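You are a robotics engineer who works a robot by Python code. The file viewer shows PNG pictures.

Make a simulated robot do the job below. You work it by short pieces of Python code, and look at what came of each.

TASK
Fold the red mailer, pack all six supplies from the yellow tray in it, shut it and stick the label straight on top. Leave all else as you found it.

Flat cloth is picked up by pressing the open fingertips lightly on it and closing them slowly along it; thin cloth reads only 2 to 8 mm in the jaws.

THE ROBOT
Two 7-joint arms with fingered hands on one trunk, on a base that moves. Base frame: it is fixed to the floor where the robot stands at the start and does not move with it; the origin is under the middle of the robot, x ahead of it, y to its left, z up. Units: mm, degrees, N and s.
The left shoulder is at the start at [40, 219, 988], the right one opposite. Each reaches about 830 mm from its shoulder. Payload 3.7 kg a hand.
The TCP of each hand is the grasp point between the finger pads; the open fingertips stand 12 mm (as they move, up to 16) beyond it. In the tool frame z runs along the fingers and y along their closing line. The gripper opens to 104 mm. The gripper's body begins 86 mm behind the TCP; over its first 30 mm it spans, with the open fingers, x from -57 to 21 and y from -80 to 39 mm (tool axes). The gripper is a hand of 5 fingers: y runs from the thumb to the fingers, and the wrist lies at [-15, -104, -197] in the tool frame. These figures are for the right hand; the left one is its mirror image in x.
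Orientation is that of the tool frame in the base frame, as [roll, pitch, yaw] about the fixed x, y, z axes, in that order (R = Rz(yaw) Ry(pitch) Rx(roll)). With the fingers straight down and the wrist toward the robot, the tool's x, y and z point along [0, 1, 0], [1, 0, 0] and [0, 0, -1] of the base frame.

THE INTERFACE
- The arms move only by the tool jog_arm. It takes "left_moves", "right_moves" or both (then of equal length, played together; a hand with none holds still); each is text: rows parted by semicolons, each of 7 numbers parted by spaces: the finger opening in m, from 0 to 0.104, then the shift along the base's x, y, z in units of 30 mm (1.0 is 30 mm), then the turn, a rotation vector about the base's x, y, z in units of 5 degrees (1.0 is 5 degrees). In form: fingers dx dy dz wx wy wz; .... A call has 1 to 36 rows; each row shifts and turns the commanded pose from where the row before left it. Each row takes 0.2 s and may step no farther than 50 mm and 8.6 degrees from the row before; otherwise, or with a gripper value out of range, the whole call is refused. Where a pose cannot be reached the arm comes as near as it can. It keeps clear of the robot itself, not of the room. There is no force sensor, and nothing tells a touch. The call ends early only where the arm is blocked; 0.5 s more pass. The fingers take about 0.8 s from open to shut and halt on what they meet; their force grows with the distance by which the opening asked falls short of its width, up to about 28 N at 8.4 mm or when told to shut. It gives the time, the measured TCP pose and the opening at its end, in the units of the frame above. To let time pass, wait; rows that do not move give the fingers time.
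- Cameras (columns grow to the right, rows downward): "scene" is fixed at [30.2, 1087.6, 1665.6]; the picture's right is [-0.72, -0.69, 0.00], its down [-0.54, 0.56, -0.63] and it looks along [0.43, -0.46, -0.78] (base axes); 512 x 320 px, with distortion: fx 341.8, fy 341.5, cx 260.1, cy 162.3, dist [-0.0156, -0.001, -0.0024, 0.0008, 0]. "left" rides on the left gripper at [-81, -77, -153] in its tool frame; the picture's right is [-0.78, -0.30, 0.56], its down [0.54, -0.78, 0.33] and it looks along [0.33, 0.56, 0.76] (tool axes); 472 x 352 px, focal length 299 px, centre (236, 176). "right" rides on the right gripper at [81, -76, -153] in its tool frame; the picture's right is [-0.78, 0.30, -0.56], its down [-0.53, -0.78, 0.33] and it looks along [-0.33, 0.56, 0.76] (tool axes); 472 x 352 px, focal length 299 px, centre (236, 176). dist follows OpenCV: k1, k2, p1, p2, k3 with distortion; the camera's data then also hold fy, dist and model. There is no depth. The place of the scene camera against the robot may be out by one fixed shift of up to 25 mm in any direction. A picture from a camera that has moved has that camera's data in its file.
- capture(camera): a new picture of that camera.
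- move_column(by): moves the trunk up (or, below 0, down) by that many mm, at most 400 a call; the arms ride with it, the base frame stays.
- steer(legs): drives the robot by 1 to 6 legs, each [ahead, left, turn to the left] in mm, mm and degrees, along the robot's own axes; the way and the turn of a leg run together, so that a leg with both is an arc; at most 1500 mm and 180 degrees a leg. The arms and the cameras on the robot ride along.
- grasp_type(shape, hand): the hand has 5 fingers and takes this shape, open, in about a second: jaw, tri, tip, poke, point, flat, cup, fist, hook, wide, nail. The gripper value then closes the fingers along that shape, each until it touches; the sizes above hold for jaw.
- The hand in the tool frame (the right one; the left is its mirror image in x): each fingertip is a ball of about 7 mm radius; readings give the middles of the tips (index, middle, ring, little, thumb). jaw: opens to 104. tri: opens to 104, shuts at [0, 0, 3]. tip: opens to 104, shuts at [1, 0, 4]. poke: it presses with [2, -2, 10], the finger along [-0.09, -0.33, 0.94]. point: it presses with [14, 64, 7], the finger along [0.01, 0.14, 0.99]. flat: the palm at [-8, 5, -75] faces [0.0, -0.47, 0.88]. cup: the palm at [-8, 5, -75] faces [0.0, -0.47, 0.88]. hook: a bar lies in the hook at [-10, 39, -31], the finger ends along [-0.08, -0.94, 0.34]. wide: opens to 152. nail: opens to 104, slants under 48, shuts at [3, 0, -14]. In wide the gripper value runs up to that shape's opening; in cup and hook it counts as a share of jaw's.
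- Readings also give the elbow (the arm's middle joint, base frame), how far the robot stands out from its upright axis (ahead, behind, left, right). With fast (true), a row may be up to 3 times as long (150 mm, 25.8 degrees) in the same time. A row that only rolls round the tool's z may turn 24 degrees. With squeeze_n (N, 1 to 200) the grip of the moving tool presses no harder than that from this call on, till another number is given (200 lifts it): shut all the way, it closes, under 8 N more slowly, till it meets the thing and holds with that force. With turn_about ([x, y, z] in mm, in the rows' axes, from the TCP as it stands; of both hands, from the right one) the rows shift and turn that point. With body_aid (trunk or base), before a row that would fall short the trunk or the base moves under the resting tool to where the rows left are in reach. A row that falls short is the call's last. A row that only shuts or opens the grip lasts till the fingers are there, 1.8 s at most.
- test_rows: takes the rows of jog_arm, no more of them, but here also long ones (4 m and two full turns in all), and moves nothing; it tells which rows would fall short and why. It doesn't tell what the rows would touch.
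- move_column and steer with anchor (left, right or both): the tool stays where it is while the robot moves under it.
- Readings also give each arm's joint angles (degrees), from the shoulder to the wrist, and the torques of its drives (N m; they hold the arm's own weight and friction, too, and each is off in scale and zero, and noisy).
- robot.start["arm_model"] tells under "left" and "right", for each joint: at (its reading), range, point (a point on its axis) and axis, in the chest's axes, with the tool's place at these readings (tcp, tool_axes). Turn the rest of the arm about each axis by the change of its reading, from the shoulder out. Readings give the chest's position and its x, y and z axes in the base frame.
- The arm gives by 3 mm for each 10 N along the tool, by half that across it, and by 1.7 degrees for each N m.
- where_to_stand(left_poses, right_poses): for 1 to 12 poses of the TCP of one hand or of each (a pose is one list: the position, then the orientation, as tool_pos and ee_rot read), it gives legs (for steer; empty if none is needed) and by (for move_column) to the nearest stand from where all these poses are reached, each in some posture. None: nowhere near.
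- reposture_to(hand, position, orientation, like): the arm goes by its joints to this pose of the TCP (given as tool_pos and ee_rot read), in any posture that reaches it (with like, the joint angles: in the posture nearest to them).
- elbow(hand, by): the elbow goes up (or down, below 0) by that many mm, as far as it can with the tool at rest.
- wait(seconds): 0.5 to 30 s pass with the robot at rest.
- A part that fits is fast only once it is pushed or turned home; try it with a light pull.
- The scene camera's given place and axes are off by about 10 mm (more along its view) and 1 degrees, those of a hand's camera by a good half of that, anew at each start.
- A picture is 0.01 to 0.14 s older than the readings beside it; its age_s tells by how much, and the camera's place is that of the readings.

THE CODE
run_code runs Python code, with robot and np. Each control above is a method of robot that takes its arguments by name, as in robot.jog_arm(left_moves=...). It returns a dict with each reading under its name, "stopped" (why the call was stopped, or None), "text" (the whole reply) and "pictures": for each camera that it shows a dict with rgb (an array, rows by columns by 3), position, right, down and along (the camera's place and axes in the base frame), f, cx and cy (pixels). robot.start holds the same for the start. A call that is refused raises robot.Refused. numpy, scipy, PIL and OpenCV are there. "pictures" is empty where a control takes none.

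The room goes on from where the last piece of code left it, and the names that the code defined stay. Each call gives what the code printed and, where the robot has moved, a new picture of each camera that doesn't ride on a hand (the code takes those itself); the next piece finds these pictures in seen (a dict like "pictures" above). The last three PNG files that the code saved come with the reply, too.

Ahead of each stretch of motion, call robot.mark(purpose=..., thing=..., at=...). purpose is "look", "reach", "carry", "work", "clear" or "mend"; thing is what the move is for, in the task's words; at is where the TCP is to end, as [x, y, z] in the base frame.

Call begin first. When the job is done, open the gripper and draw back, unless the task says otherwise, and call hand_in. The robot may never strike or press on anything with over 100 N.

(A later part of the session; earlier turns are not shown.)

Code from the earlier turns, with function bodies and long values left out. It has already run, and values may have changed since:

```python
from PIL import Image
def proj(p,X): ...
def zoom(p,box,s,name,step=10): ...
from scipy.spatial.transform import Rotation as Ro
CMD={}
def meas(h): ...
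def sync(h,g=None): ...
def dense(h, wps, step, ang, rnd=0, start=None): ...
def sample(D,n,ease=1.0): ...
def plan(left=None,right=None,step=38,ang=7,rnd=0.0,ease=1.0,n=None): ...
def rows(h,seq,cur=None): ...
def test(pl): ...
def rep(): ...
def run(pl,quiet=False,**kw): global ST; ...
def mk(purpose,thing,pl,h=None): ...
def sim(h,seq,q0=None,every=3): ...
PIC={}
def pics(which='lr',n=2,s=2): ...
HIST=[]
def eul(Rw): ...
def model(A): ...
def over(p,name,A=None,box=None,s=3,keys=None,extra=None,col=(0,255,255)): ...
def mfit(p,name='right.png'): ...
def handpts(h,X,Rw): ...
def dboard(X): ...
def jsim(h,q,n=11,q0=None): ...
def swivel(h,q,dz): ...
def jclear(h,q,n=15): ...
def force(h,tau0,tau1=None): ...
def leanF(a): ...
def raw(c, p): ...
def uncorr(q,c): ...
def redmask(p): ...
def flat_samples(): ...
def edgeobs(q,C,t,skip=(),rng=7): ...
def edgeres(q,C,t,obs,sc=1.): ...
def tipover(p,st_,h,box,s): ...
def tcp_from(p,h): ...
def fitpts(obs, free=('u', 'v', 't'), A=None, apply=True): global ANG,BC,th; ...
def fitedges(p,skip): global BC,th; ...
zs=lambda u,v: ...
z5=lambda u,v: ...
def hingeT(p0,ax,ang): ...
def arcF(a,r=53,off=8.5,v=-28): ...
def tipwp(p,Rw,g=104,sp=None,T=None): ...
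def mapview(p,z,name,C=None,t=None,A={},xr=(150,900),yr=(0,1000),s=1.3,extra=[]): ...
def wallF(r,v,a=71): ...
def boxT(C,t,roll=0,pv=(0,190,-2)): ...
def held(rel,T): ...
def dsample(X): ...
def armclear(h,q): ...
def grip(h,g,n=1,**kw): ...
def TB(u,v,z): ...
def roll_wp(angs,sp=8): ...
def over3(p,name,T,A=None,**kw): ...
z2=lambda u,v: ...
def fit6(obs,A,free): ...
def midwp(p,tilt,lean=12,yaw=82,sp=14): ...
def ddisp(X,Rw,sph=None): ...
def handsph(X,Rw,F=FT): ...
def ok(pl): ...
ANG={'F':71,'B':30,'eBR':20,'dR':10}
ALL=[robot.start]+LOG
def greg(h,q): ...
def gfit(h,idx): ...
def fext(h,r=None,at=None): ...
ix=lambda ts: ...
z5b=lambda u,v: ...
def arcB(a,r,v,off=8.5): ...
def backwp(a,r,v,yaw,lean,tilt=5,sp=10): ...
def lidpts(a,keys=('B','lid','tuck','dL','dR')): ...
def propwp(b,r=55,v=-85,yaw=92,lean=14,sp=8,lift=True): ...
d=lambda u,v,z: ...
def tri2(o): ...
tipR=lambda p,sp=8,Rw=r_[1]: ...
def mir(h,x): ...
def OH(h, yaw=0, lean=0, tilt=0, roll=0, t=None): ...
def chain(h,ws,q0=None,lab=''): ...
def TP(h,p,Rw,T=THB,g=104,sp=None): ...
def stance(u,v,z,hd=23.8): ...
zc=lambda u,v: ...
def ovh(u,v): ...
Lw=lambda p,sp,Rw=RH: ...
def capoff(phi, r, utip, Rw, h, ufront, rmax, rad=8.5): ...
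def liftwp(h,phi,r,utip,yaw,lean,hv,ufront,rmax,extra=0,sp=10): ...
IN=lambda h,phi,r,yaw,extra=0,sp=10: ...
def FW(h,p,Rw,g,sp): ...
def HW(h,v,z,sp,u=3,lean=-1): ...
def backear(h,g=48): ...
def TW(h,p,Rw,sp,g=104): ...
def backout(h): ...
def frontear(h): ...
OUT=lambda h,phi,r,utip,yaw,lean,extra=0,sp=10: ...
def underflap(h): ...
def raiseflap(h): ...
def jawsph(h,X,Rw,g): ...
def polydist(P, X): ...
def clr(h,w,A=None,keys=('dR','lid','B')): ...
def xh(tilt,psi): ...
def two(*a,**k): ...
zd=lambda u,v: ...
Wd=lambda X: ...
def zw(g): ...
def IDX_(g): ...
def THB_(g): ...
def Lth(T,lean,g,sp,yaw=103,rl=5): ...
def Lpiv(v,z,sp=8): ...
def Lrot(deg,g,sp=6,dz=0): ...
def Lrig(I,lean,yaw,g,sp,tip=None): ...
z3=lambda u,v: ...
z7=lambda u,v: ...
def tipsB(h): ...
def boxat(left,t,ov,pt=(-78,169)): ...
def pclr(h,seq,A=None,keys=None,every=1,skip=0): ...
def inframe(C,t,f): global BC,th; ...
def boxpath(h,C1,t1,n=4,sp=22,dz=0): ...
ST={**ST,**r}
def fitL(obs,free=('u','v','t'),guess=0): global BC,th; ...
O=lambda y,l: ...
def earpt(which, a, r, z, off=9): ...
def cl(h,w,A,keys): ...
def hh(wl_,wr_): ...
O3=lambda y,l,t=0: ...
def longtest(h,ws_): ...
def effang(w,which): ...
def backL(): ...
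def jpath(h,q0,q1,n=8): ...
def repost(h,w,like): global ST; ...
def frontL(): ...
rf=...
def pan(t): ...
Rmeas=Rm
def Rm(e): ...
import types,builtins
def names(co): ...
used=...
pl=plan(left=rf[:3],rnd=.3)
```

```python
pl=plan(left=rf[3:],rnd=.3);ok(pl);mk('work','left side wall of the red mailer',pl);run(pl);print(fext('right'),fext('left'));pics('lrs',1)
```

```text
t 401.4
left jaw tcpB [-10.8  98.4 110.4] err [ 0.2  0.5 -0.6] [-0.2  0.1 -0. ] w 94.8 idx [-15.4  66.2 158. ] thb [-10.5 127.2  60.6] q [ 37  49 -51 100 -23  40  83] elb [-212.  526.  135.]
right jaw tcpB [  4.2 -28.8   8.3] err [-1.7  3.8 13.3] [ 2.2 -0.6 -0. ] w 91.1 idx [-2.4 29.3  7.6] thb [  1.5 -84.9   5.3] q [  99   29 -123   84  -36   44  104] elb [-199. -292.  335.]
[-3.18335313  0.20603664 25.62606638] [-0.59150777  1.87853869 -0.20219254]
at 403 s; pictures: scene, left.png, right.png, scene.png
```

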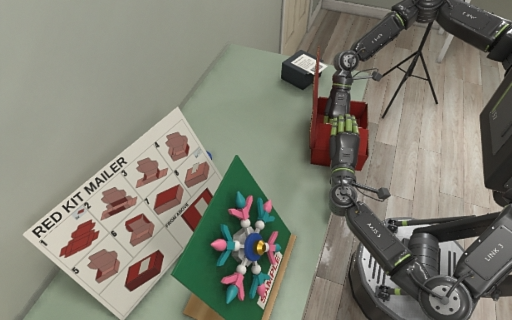

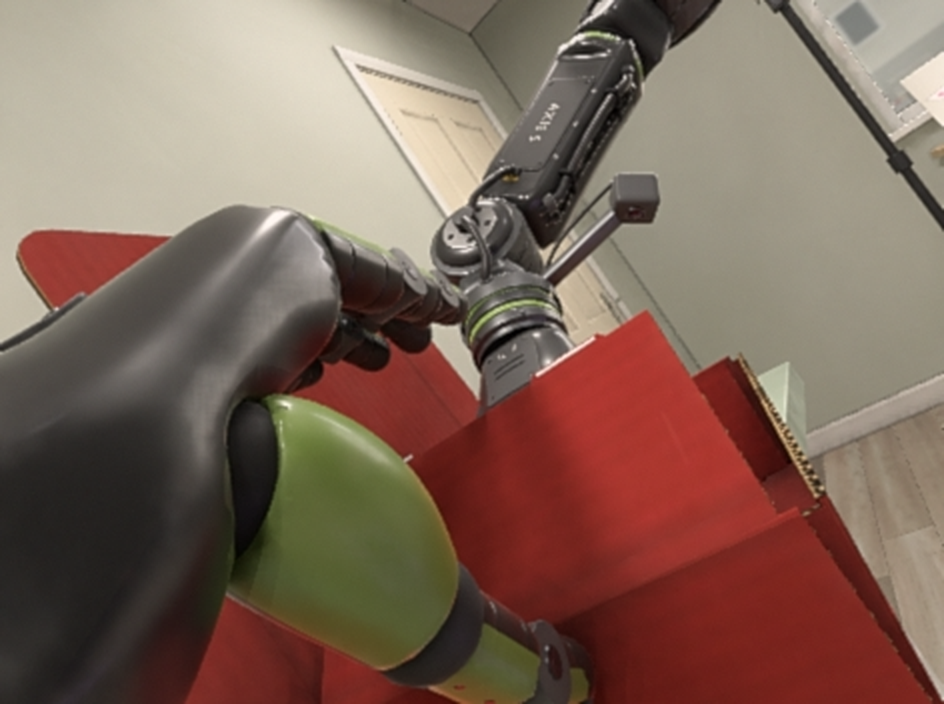

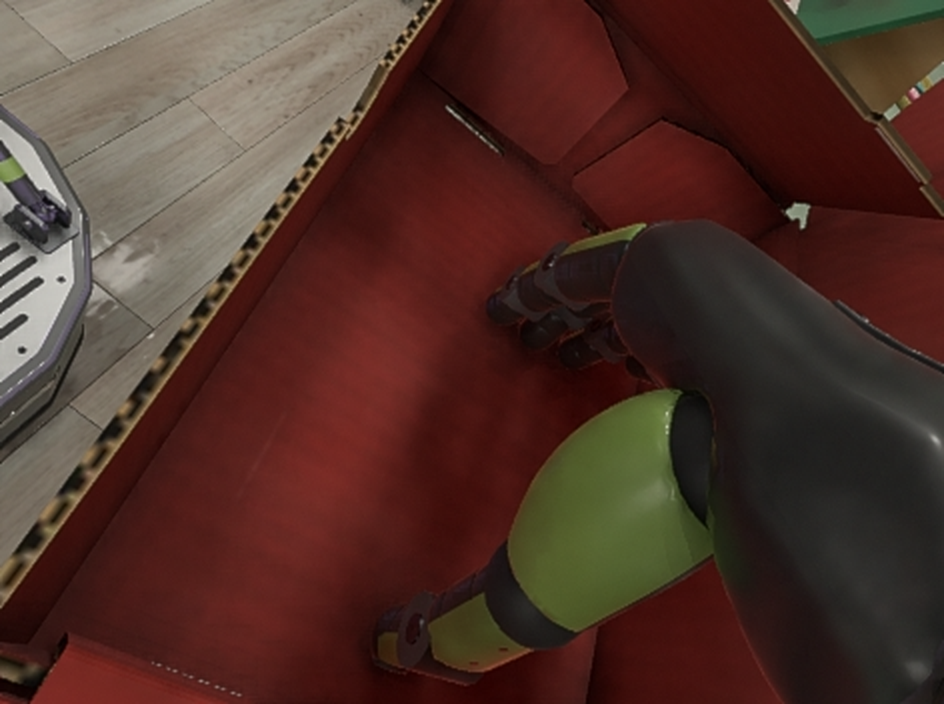

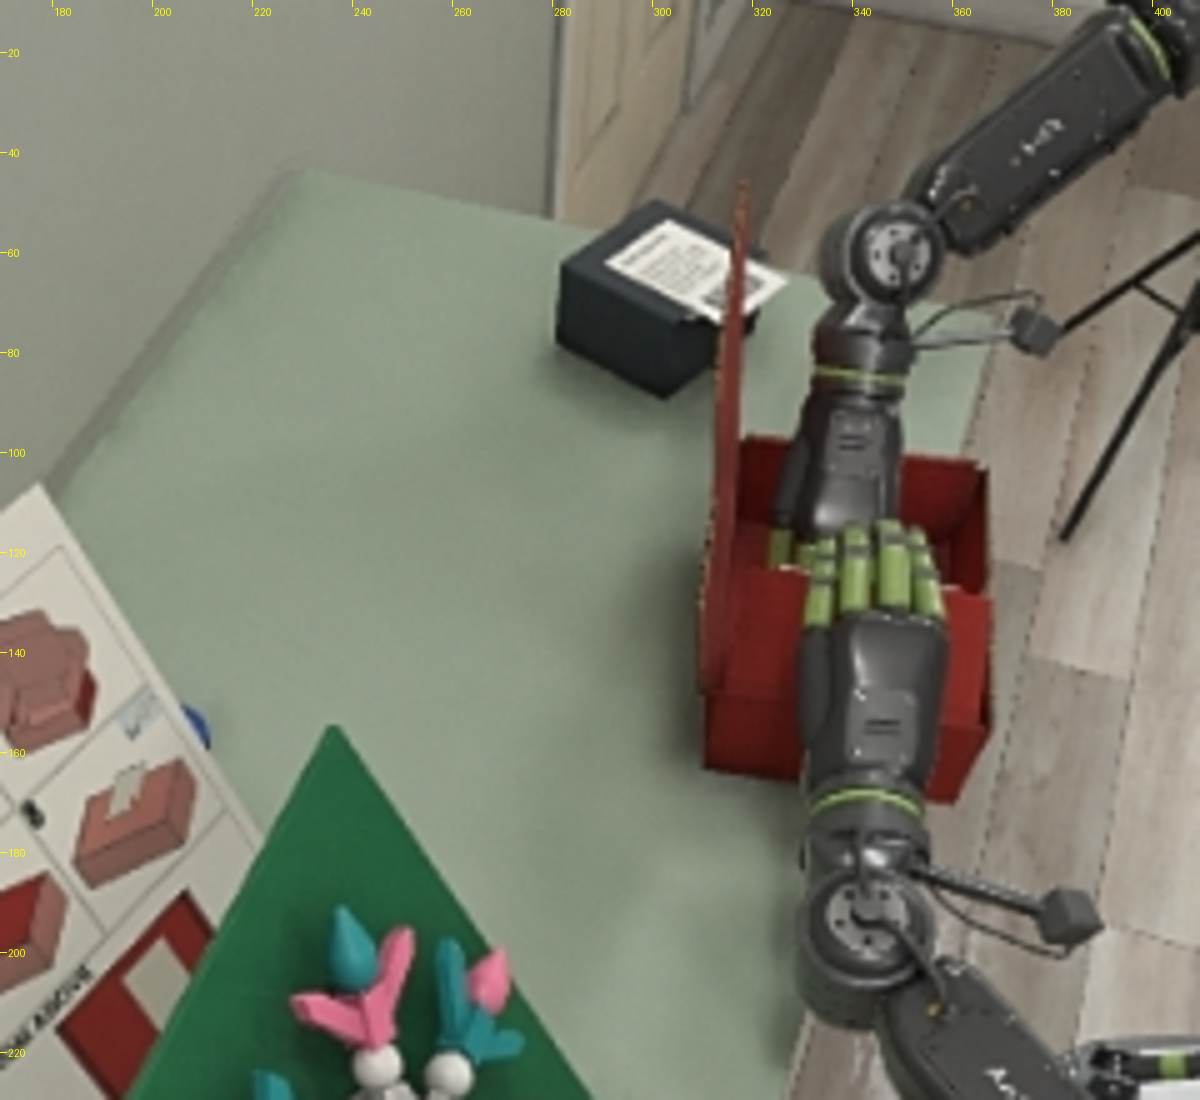

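```python
obs=[(PIC['l'],('iL',1),z2(648,311)),(PIC['l'],('oL',1),z2(802,517)),(PIC['l'],('iL',4),z2(533,378)),(PIC['r'],(-56,111.5,0),z2(447,105)),(PIC['r'],('iL',7),z2(878,122)),(PIC['s'],(78,120,-1.5),zs(706,769)),(PIC['s'],(-78,120,-1.5),zs(954,803))]
fitpts(obs,free=('u','v','t','iL','oL'),A={**ANG,'oL':90},apply=False)
X1=(1,0,0)
def L2(tz,iv,iz,sp=8,tv=127,u=-8): return two('left',(u,tv,tz),(u-6,iv,iz),X1,sp)
ws=[L2(60,80,117,7),L2(54,72,101),L2(46,65,82),L2(36,63,66)]
print([round(w[2]) for w in ws]);chain('left',ws+[L2(24,66.4,44.5),L2(22,73,30),L2(24,82.7,20.5)])
pl=plan(left=ws,rnd=.25,ang=5);pclr('left',pl['left'],A={'oL':90},keys=['dL','lid','F','B']);print([hh(w,Rmeas) for w in pl['left']]);ok(pl)
mk('work','left inner wall of the red mailer',pl);run(pl);print(fext('right'),fext('left'));pics('lrs',1)
```

```text
{'u': np.float64(-1.4), 'v': np.float64(-0.7), 't': np.float64(-0.4), 'iL': np.float64(18.8), 'oL': np.float64(82.9)} res [ 0.   0.1 -1.8 -0.9  0.1 -0.   0.5  0.9 -3.2 -7.  -0.5 -0.   0.5  0.7]
[59, 57, 57, 56]
 l [ -8. 106.  91.] [ 45  52 -60  99 -25  41  86] e0 elb [-196.  535.  161.] wr [  7. 325. 133.] smp 157
 l [ -8. 101.  80.] [ 58  54 -74 101 -31  35  95] e0 elb [-174.  537.  200.] wr [  7. 310. 159.] smp 173
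 l [-8. 97. 67.] [ 71  53 -87 103 -41  31 109] e0 elb [-153.  528.  235.] wr [  7. 288. 182.] smp 185
 l [-8. 96. 54.] [ 75  51 -92 103 -47  30 116] e0 elb [-143.  521.  247.] wr [  7. 276. 186.] smp 192
 l [-8. 97. 37.] [ 79  49 -97 103 -56  31 125] e0 elb [-133.  510.  259.] wr [  7. 262. 188.] smp 200
 l [ -8. 100.  29.] [  85   45 -101  103  -69   36  141] e0 elb [-118.  492.  276.] wr [  7. 236. 206.] smp 214
 l [ -8. 104.  25.] [ 81  40 -92 101 -85  52 156] e0 elb [-105.  466.  262.] wr [  7. 197. 228.] smp 231
left 10 {'dL': (39, 9), 'lid': (39, 9), 'tab': (31, 9)}
[80, 75, 72, 66, 58, 49, 40, 32, 25, 22]
t 407.6
left jaw tcpB [-8.  98.  54.9] err [0.  2.1 1. ] [-0.1 -0.   0.2] w 63.9 idx [-13.5  57.9  70.9] thb [ -8.1 126.1  38.3] q [ 69  51 -83 103 -56  34 122] elb [-152.  522.  225.]
right jaw tcpB [  4.1 -28.4   8.2] err [-1.8  4.2 13.2] [ 2.3 -0.8  0.1] w 90.0 idx [-2.6 29.7  7.6] thb [  4.2 -84.    6. ] q [  99   29 -123   83  -36   44  103] elb [-199. -292.  335.]
[-2.87363051  0.9527479  24.46642274] [-0.33553345  1.3459545   3.0676202 ]
at 409 s; pictures: scene, left.png, right.png, scene.png
```

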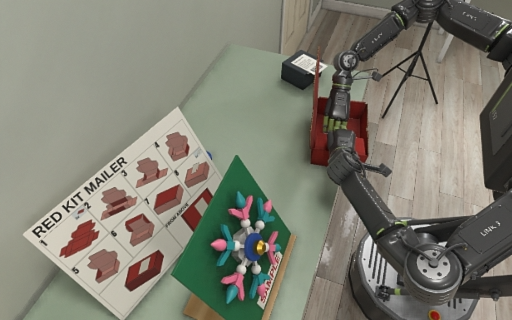

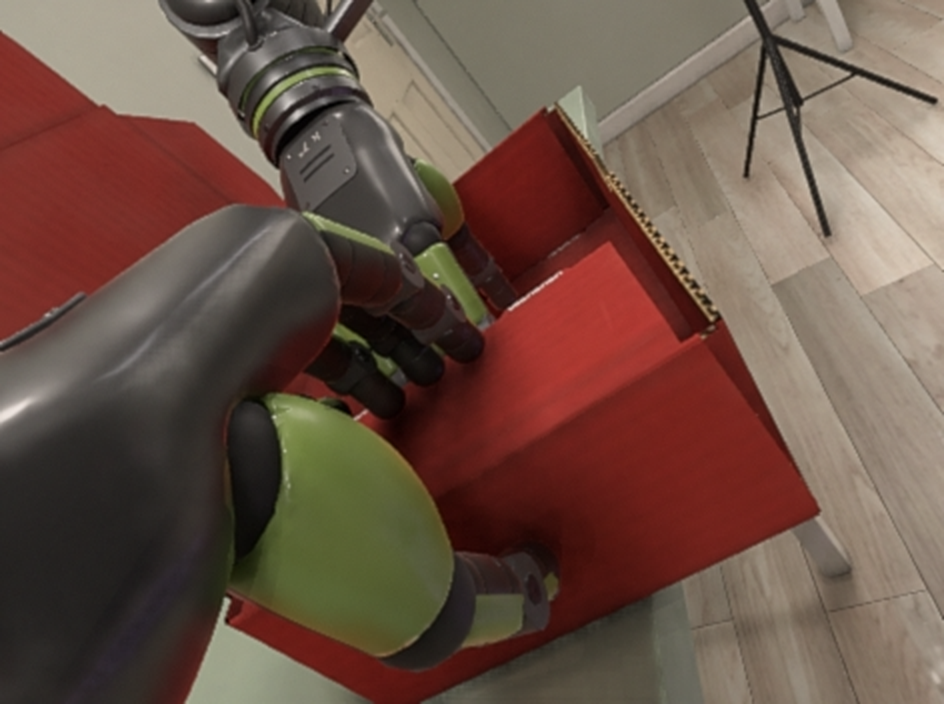

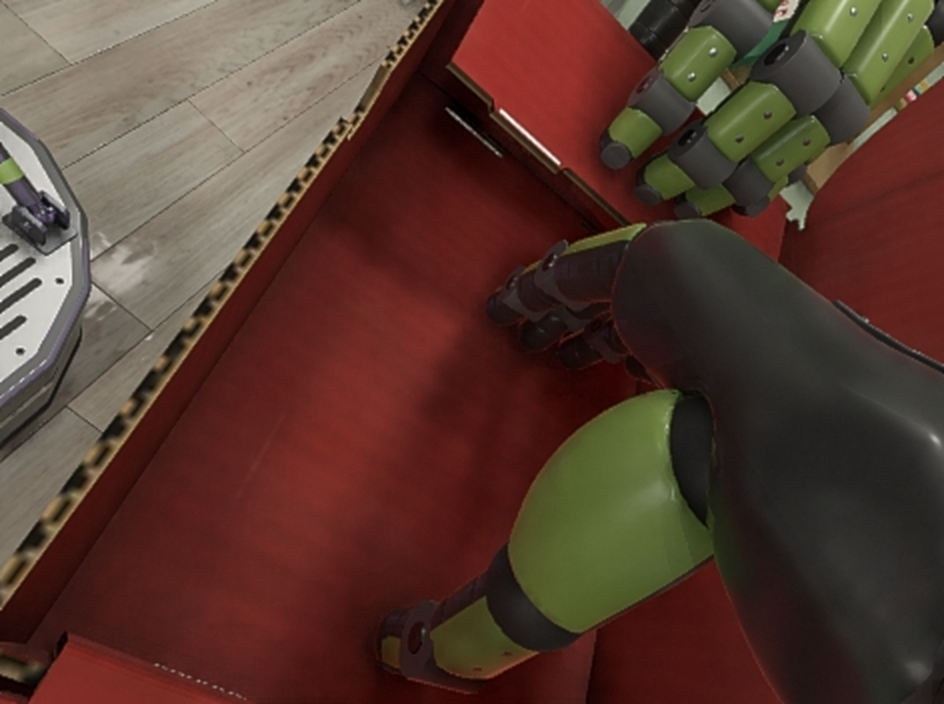

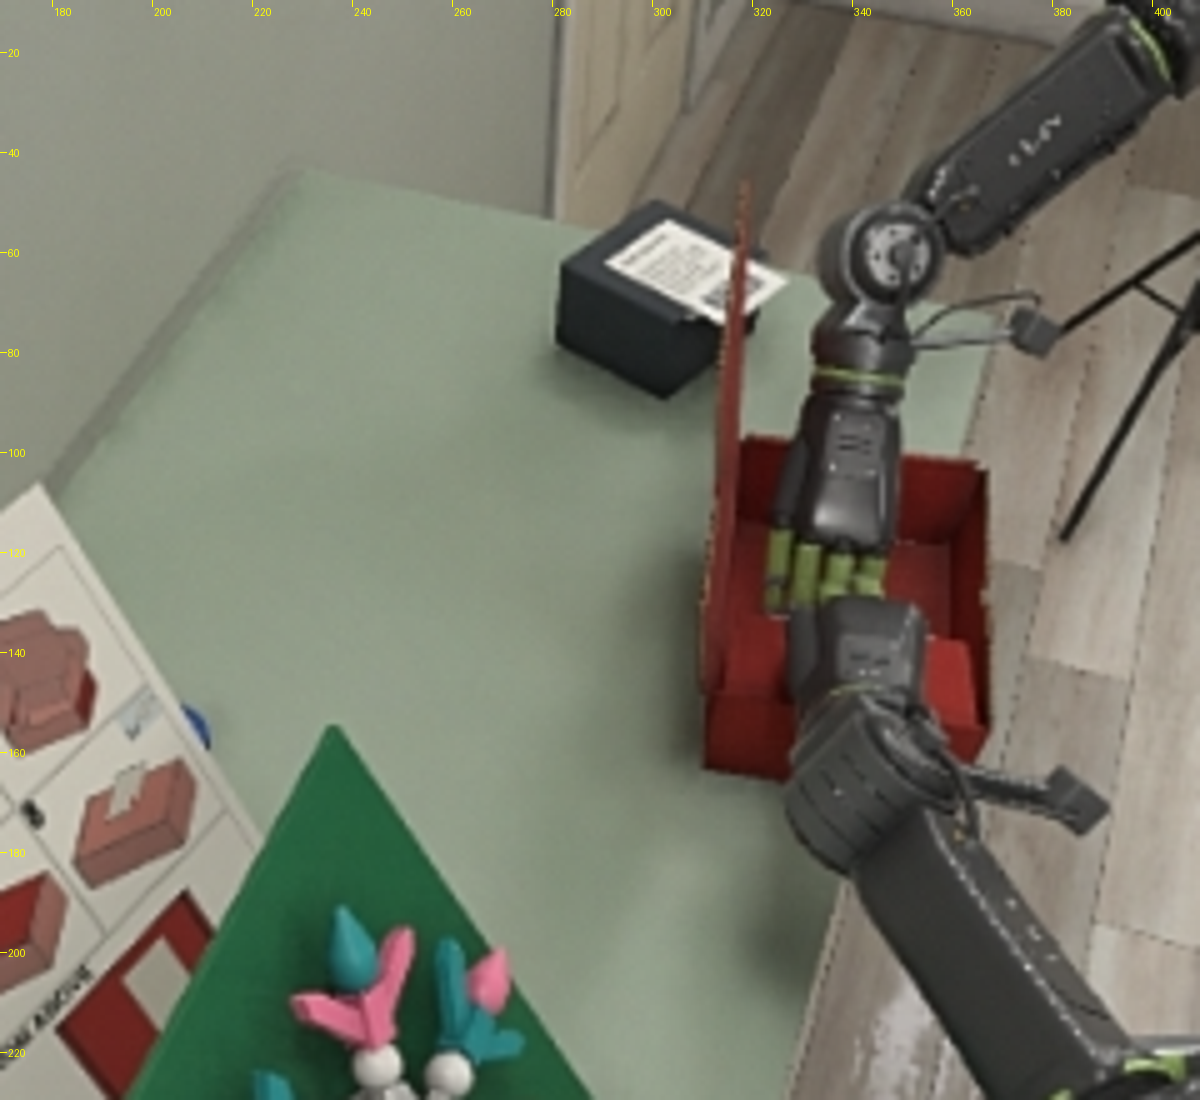

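```python
ws=[L2(28,63,54,7),L2(24,66.5,42,7),L2(22,73,29,6)]
print([round(w[2]) for w in ws])
pl=plan(left=ws,rnd=.25,ang=5);print([hh(w,Rmeas) for w in pl['left']]);ok(pl)
mk('work','left inner wall of the red mailer',pl);run(pl);print(fext('right'),fext('left'));print(tipsB('left'));pics('lrs',1)
```

```text
[54, 48, 39]
[20, 17, 18, 17, 16, 14]
t 413.1
left jaw tcpB [ -7.7 101.2  29.3] err [0.3 1.3 0.8] [-0.3 -0.3  0.3] w 49.1 idx [-13.5  65.7  30.8] thb [ -7.3 125.8  22. ] q [ 83  45 -97 103 -73  38 145] elb [-119.  493.  269.]
right jaw tcpB [  4.  -28.3   8.4] err [-1.9  4.3 13.4] [ 2.1 -0.6  0.2] w 90.9 idx [-2.8 29.8  7.6] thb [  2.2 -83.1   5.6] q [  99   29 -123   84  -36   44  104] elb [-199. -292.  335.]
[-3.3788474   1.09457899 25.50535519] [0.21996145 1.74632991 3.33048616]
[[-13.5  65.7  30.8]
 [  3.8  65.2  30. ]
 [ 19.9  67.9  34.4]
 [ 34.5  70.   47.1]
 [ -7.3 125.8  22. ]]
at 415 s; pictures: scene, left.png, right.png, scene.png
```

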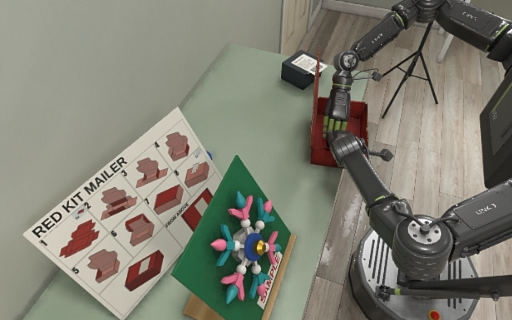

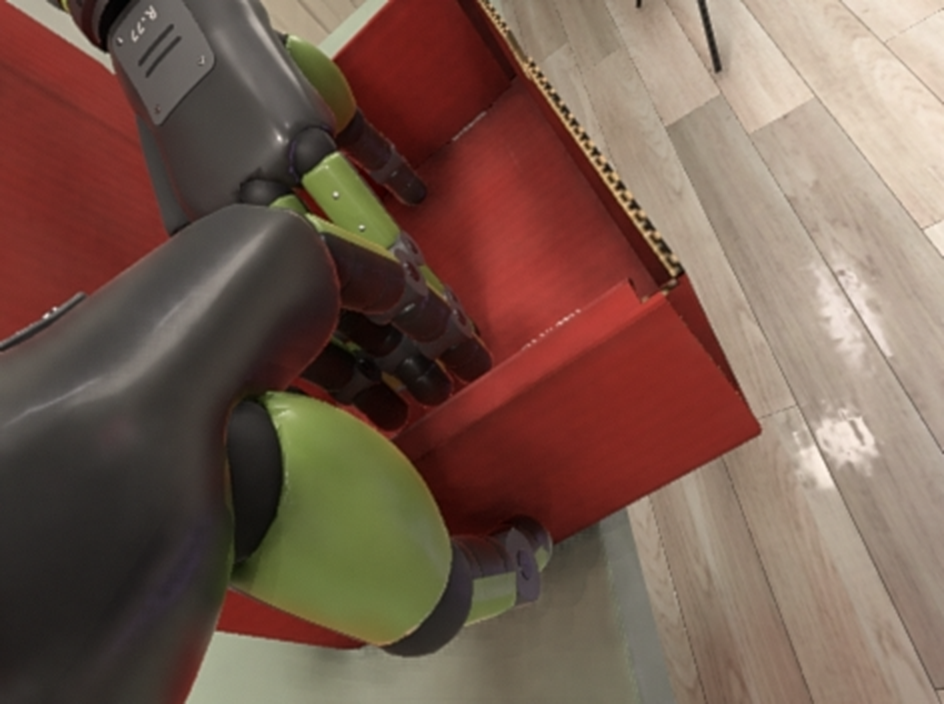

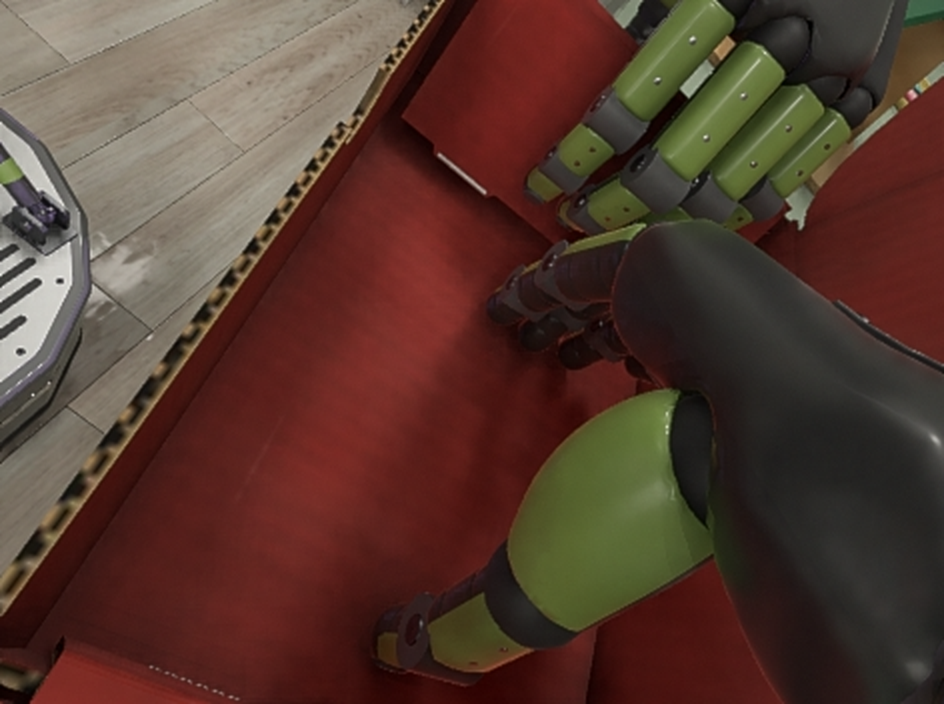

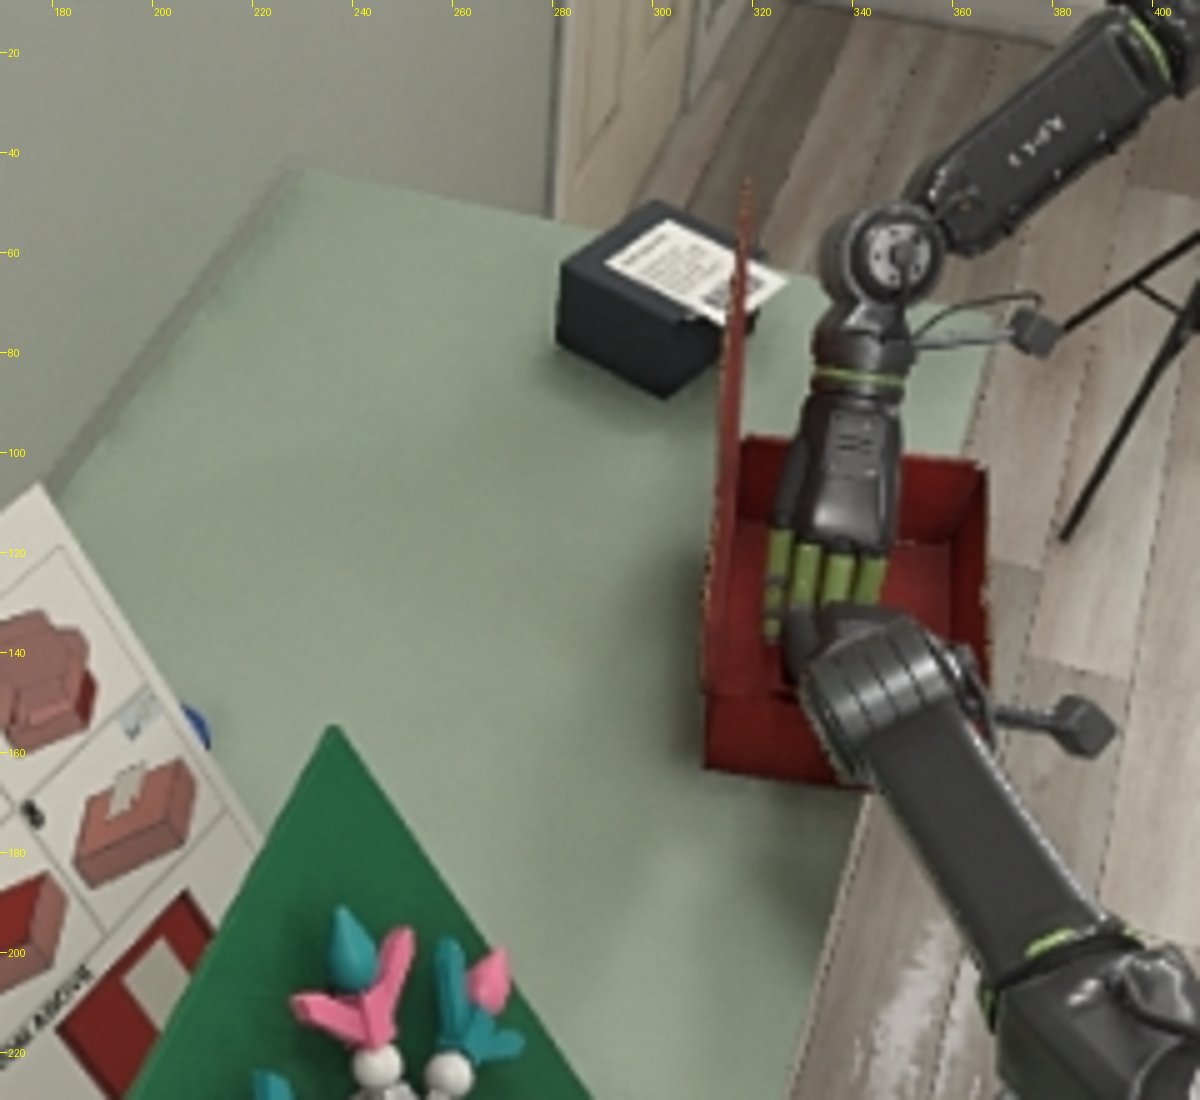

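```python
ws=[L2(21,82.5,20.5,4),L2(22,92,20,3)]
print([round(w[2]) for w in ws])
pl=plan(left=ws,rnd=.2,ang=4);ok(pl)
mk('work','left inner wall of the red mailer',pl);run(pl);print(fext('right'),fext('left'));print(tipsB('left'));pics('lr',1)
```

```text
[29, 20]
t 418.5
left jaw tcpB [ -7.8 111.1  23.4] err [ 0.2  2.2 -0.6] [-0.   0.1  0.4] w 24.7 idx [-14.7  91.7  20.8] thb [ -8.1 122.6  22.8] q [  88   40 -102  102  -79   45  154] elb [-101.  469.  290.]
right jaw tcpB [  5.2 -29.7   9.6] err [-0.7  2.9 14.6] [ 2.3 -0.7  0.1] w 90.8 idx [-1.4 28.4  9. ] thb [  5.4 -85.3   6.3] q [  99   29 -123   84  -36   44  103] elb [-193. -292.  334.]
[-1.96687406 -0.5291089  25.36467004] [0.67768917 4.83889861 3.11233495]
[[-14.7  91.7  20.8]
 [  3.4  92.1  20.5]
 [ 19.4  93.   24. ]
 [ 34.4  87.6  36. ]
 [ -8.1 122.6  22.8]]
at 420 s; pictures: scene, left.png, right.png
```

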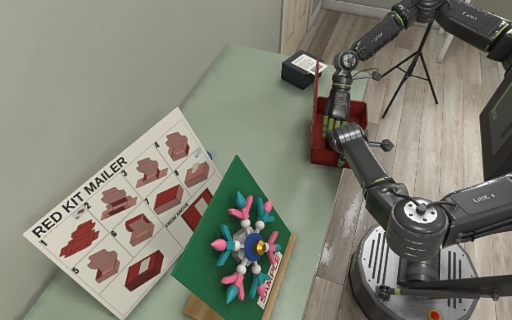

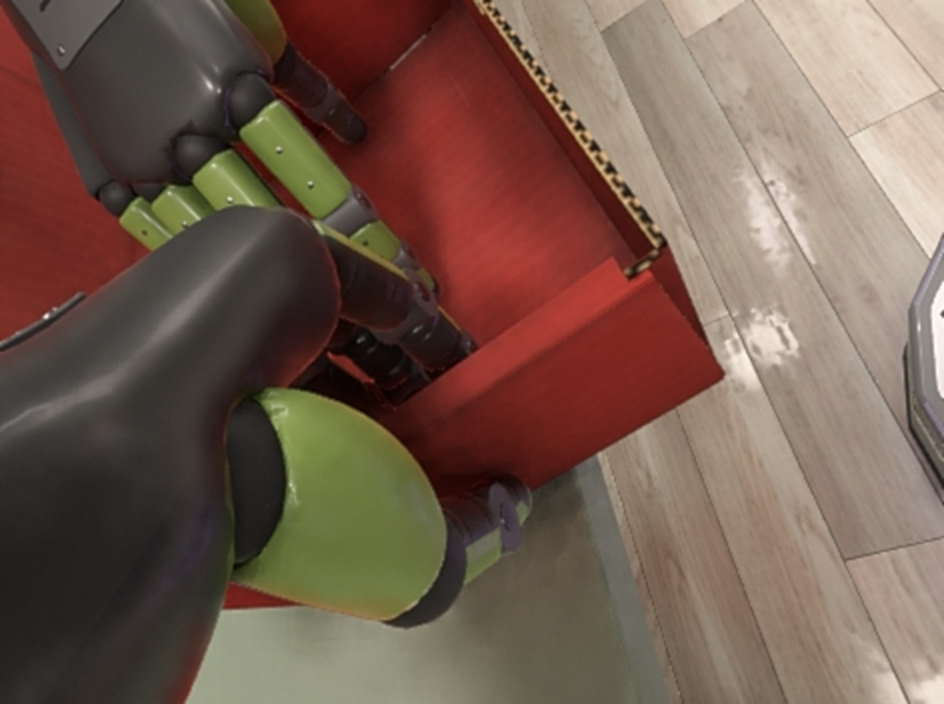

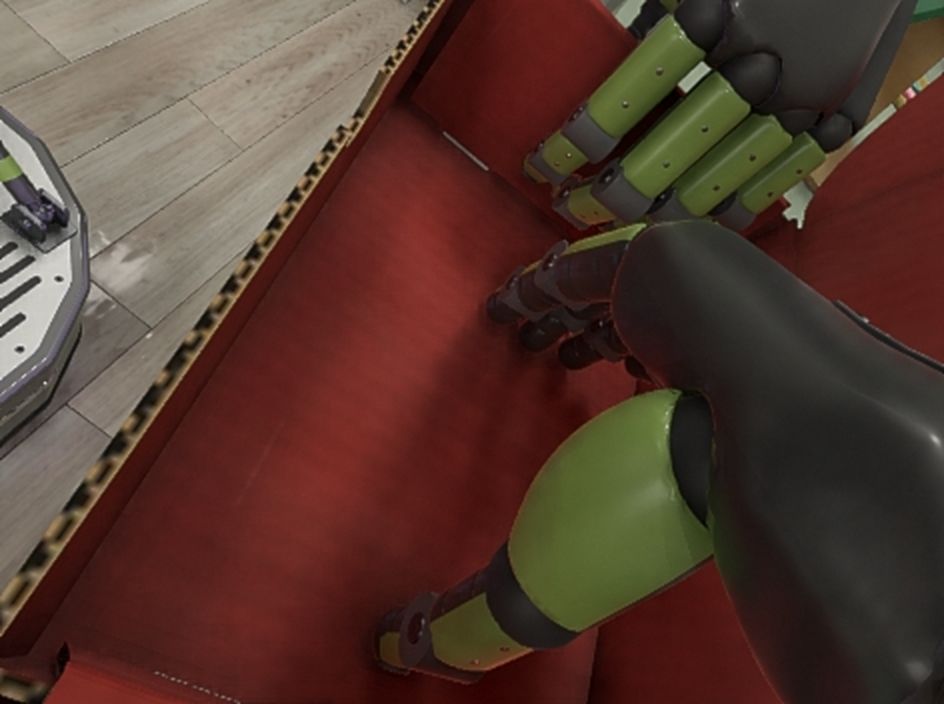

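```python
c=CMD['left']
pl={'left':[(c[0]+d(0,2,0),c[1],12),(c[0]+d(0,4,.3),c[1],4),(c[0]+d(0,5,.5),c[1],0)]}
mk('work','left inner wall of the red mailer',pl);run(pl,quiet=True);grip('left',0,n=3);print(fext('right'),fext('left'));print(tipsB('left'));pics('lr',3);zoom(PIC['r'],(190,20,330,130),8,'a.png',10)
```

```text
t 422.4
left jaw tcpB [ -8.8 116.   22.7] err [-0.8  2.1 -1.8] [0.3 0.1 0.3] w 13.9 idx [-14.6 103.7  20.4] thb [ -9.4 120.9  21.7] q [  88   41 -102  102  -79   45  153] elb [-108.  477.  288.]
right jaw tcpB [  6.  -32.6   9. ] err [ 0.1  0.  14. ] [ 2.2 -0.7 -0.1] w 90.3 idx [-0.5 25.5  8.3] thb [  4.7 -88.1   6.5] q [  99   30 -123   83  -36   44  103] elb [-194. -292.  332.]
[-2.29682927 -3.81310229 26.50134963] [-0.05923898  7.08909981  2.07049641]
[[-14.6 103.7  20.4]
 [  2.1 102.1  20.5]
 [ 19.2 101.8  23.2]
 [ 33.   98.1  35. ]
 [ -9.4 120.9  21.7]]
at 424 s; pictures: scene, left.png, right.png, a.png
```

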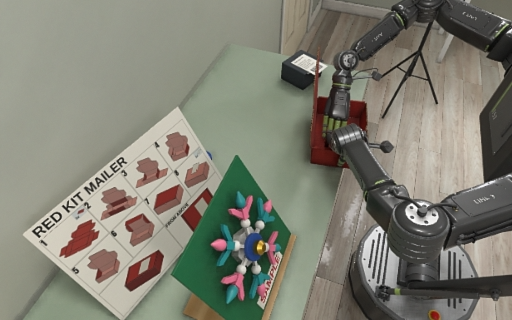

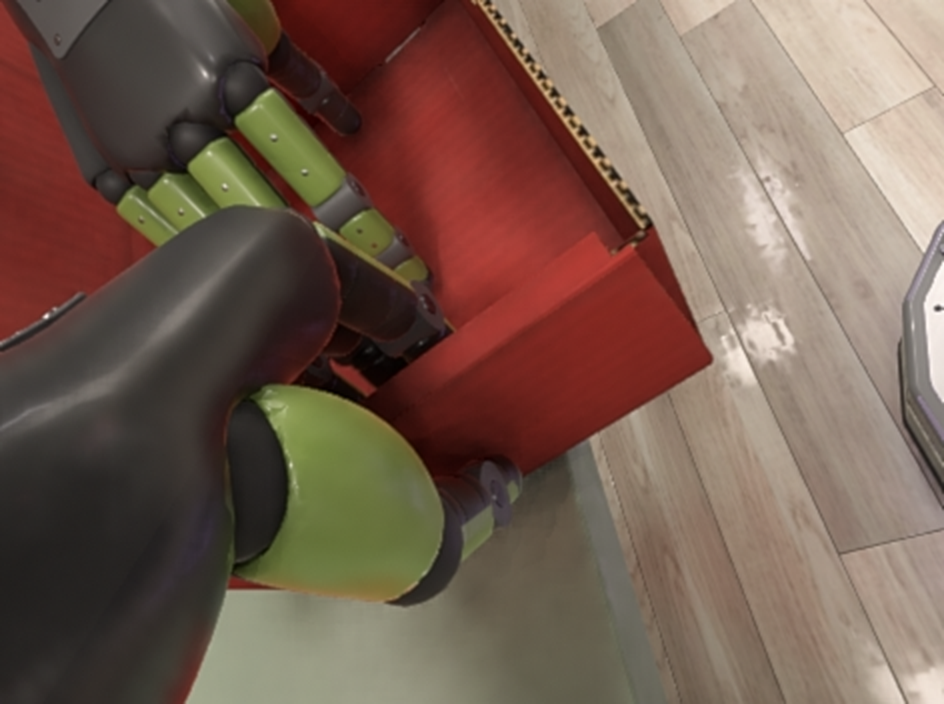

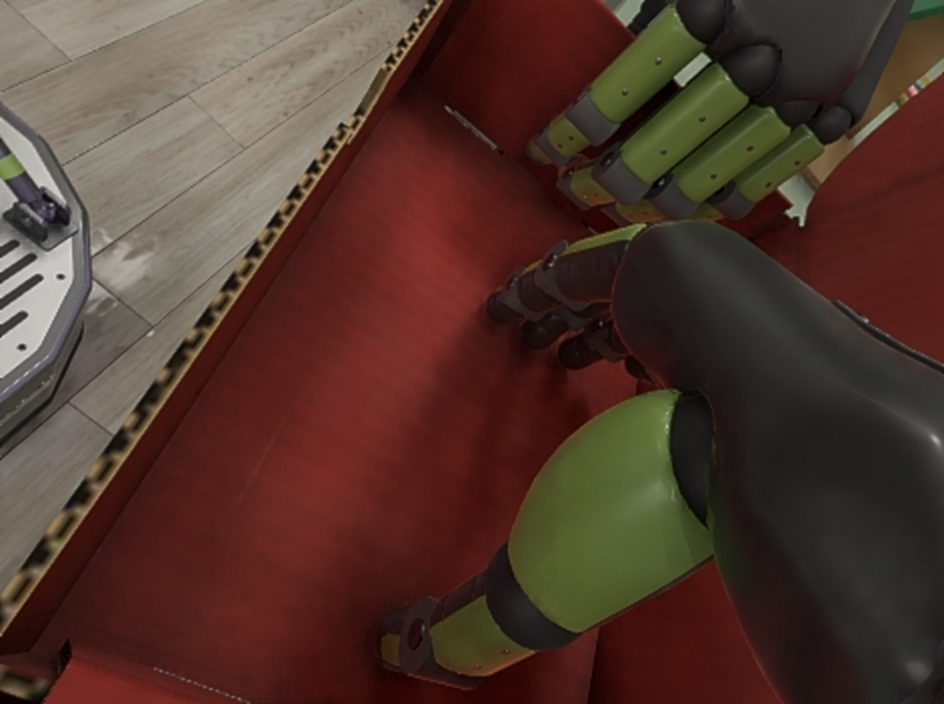

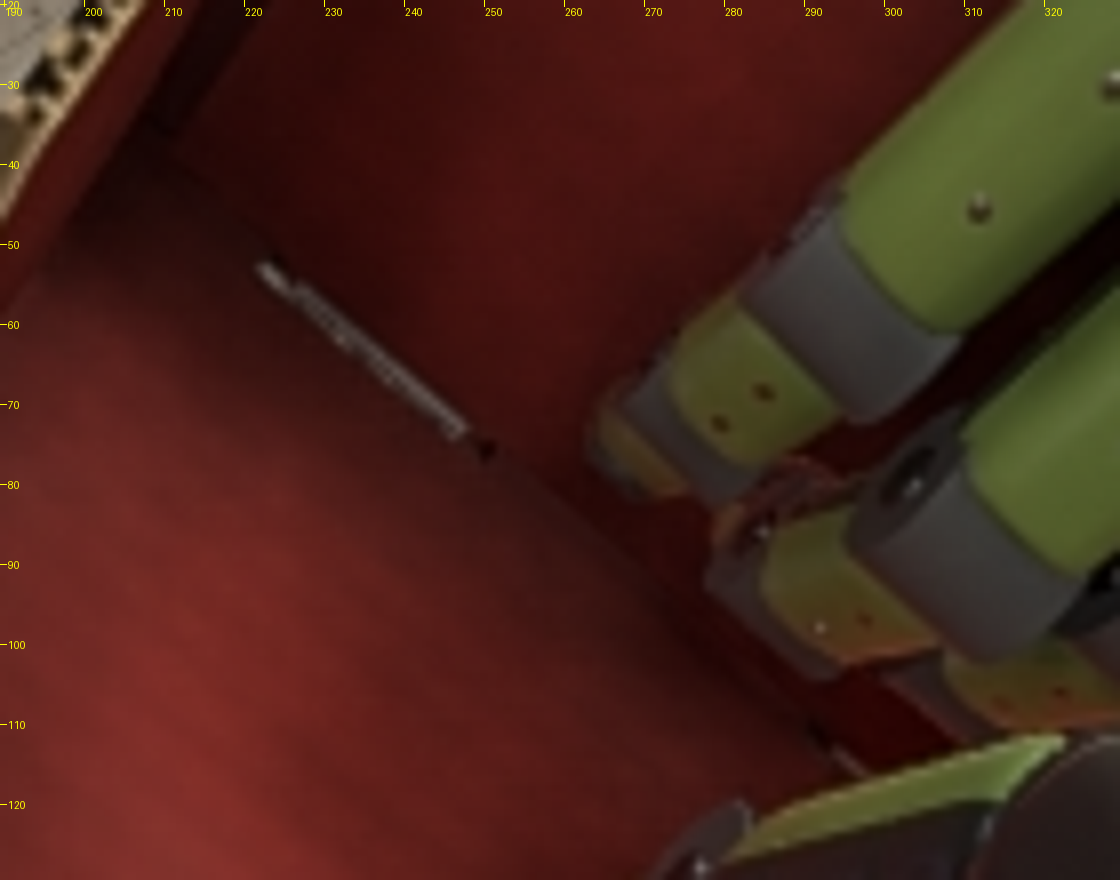

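```python
c=CMD['left']
pl={'left':[(c[0]+d(0,-1.5,-3),c[1],0),(c[0]+d(0,-2,-7),c[1],0),(c[0]+d(0,-2,-9),c[1],0)]}
mk('work','left side wall of the red mailer',pl);run(pl);print(fext('right'),fext('left'));pics('r',3);zoom(PIC['r'],(190,20,330,130),8,'a.png',10)
c=CMD['left'];pl={'left':[(c[0]+d(0,0,4),c[1],10),(c[0]+d(0,0,8),c[1],26),(c[0]+d(0,0,12),c[1],34),(c[0]+d(0,0,14),c[1],34)]}
mk('clear','left side wall of the red mailer',pl);run(pl);print(tipsB('left'));pics('r',3);zoom(PIC['r'],(190,20,330,130),8,'b.png',10)
```

```text
t 425.5
left jaw tcpB [ -6.9 115.1  20.6] err [1.1 3.2 5.1] [-0.  -0.3  0.4] w 13.7 idx [-13.1 102.3  18.4] thb [ -7.6 120.9  19.8] q [  88   41 -102  102  -79   45  153] elb [-105.  477.  286.]
right jaw tcpB [  4.9 -31.1   8.5] err [-1.   1.5 13.5] [ 2.1 -0.8 -0.1] w 90.2 idx [-1.5 27.   7.7] thb [  4.8 -87.3   6.3] q [  99   30 -123   83  -36   44  103] elb [-194. -291.  332.]
[-1.58693143 -4.39563745 25.35445298] [-1.24046058 12.47739209 17.08232747]
t 428.0
left jaw tcpB [ -8.1 113.8  29.7] err [-0.1  1.9  0.2] [0.1 0.1 0.3] w 34.8 idx [-13.5  90.7  25.4] thb [ -8.  138.2  27.5] q [  88   41 -101  102  -79   45  154] elb [-109.  474.  286.]
right jaw tcpB [  6.  -31.7   9.4] err [ 0.   0.9 14.4] [ 1.9 -0.6 -0.1] w 90.9 idx [-0.5 26.4  8.4] thb [  5.3 -87.1   6.1] q [  99   29 -123   84  -36   44  104] elb [-196. -295.  338.]
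[[-13.5  90.7  25.4]
 [  3.2  90.   25.7]
 [ 19.7  90.   28.7]
 [ 34.   87.6  41.3]
 [ -8.  138.2  27.5]]
at 429 s; pictures: scene, a.png, right.png, b.png
```

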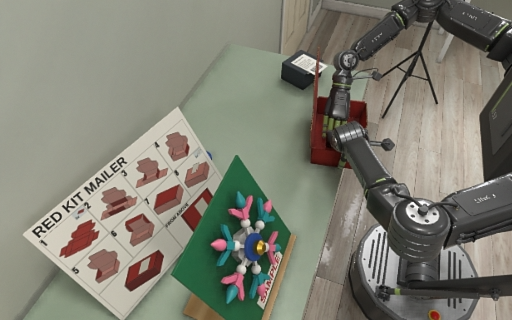

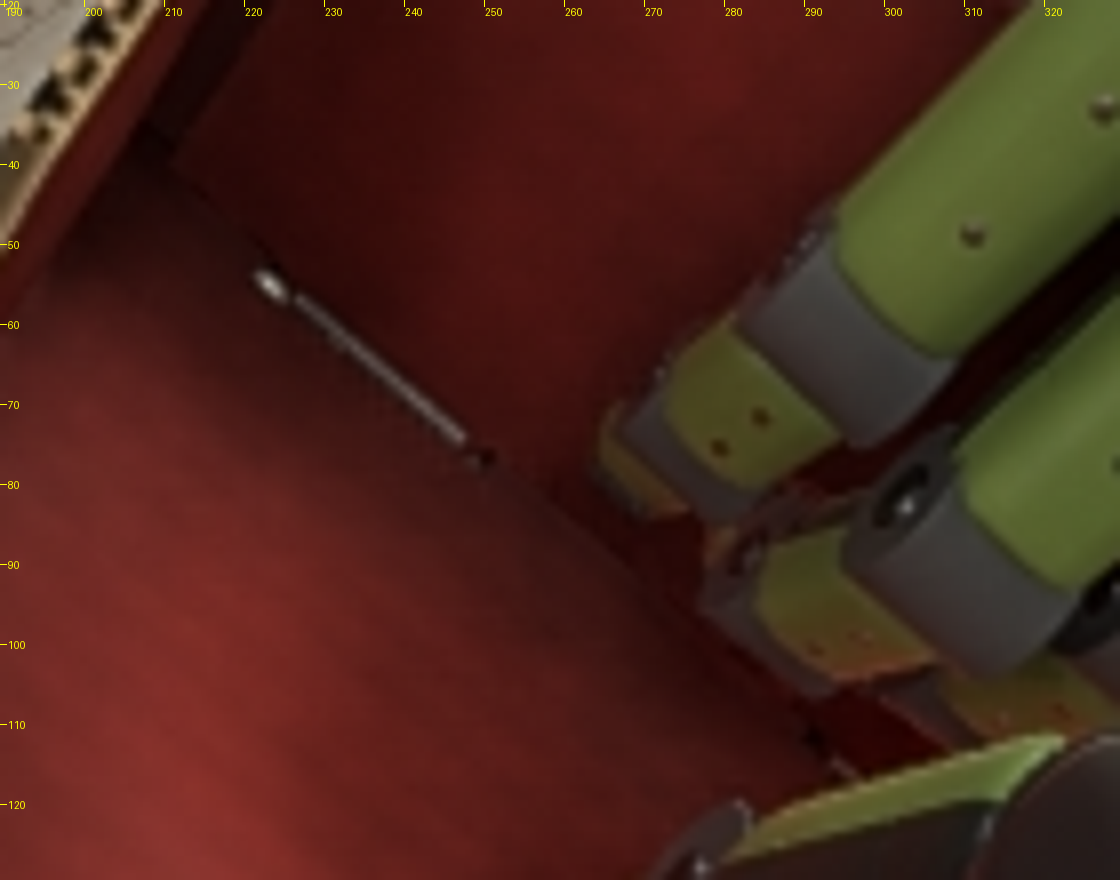

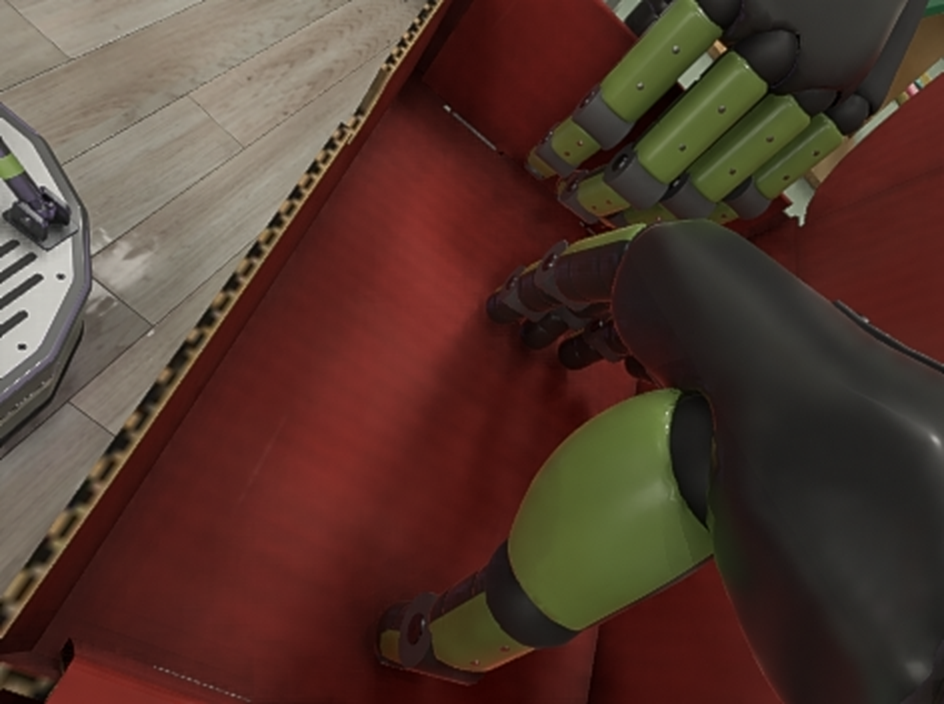

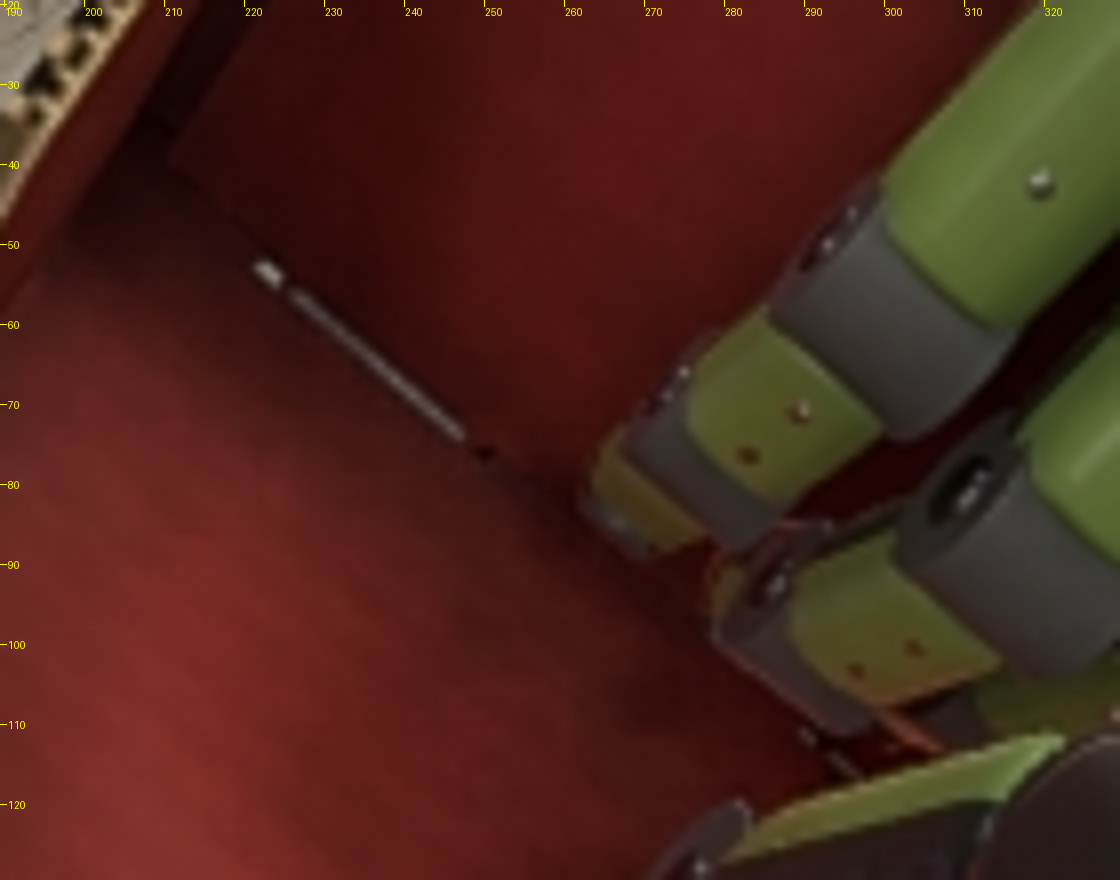

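```python
ANG.update(oL=90,sL=90,iL=90,eFL=90,eBL=90)
Tc=np.array([280,1330,870.]);cand=[]
print(len(HIST),type(ALL),len(ALL))
def pl_list():
    out=[p for _,p in HIST]
    for a in ALL:
        if isinstance(a,dict) and 'rgb' in a: out.append(a)
        elif isinstance(a,(tuple,list)): out+=[b for b in a if isinstance(b,dict) and 'rgb' in b]
    return out
for i,p in enumerate(pl_list()):
    if (Tc-p['position'])@p['along']>50:
        uv=proj(p,Tc);H,W=p['rgb'].shape[:2]
        if -30<uv[0]<W+30 and -30<uv[1]<H+30:
            x0,y0=int(uv[0]),int(uv[1]);c_=p['rgb'][max(0,y0-50):y0+50,max(0,x0-50):x0+50].astype(int)
            ye=((c_[...,0]>120)&(c_[...,1]>0.72*c_[...,0])&(c_[...,2]<0.5*c_[...,0])).sum();cand.append((ye,i,uv.round(),np.array(p['position']).round()))
cand.sort(key=lambda t:-t[0]);print(cand[:8])
PL=pl_list();ims=[]
for ye,i,uv,_ in cand[:6]:
    x0,y0=int(uv[0]),int(uv[1]);ims.append(Image.fromarray(PL[i]['rgb']).crop((x0-70,y0-60,x0+70,y0+60)).resize((490,420),Image.BICUBIC))
im=Image.new('RGB',(1470,840))
for k,a in enumerate(ims): im.paste(a,(490*(k%3),420*(k//3)))
im.save('a.png');print(ST['stands out'],ST['chest position'],ST['robot x, y, heading'])
```

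```text
226 <class 'list'> 21
[(np.int64(57), 121, array([57., 76.]), array([ 425.,  183., 1040.])), (np.int64(48), 118, array([58., 76.]), array([ 425.,  183., 1040.])), (np.int64(45), 124, array([57., 76.]), array([ 426.,  169., 1040.])), (np.int64(19), 81, array([381.,  25.]), array([455., 177., 989.])), (np.int64(19), 173, array([456.,  37.]), array([ 421.,  133., 1052.])), (np.int64(9), 162, array([56., 83.]), array([ 403.,  208., 1039.])), (np.int64(8), 99, array([43., 57.]), array([232., 118., 996.])), (np.int64(8), 159, array([56., 83.]), array([ 403.,  208., 1039.]))]
[563.0, 350.0, 482.0, 440.0] [-77.2, 190.6, 1154.8] [-76.8, 188.3, 23.8]
at 429 s; pictures: a.png
```

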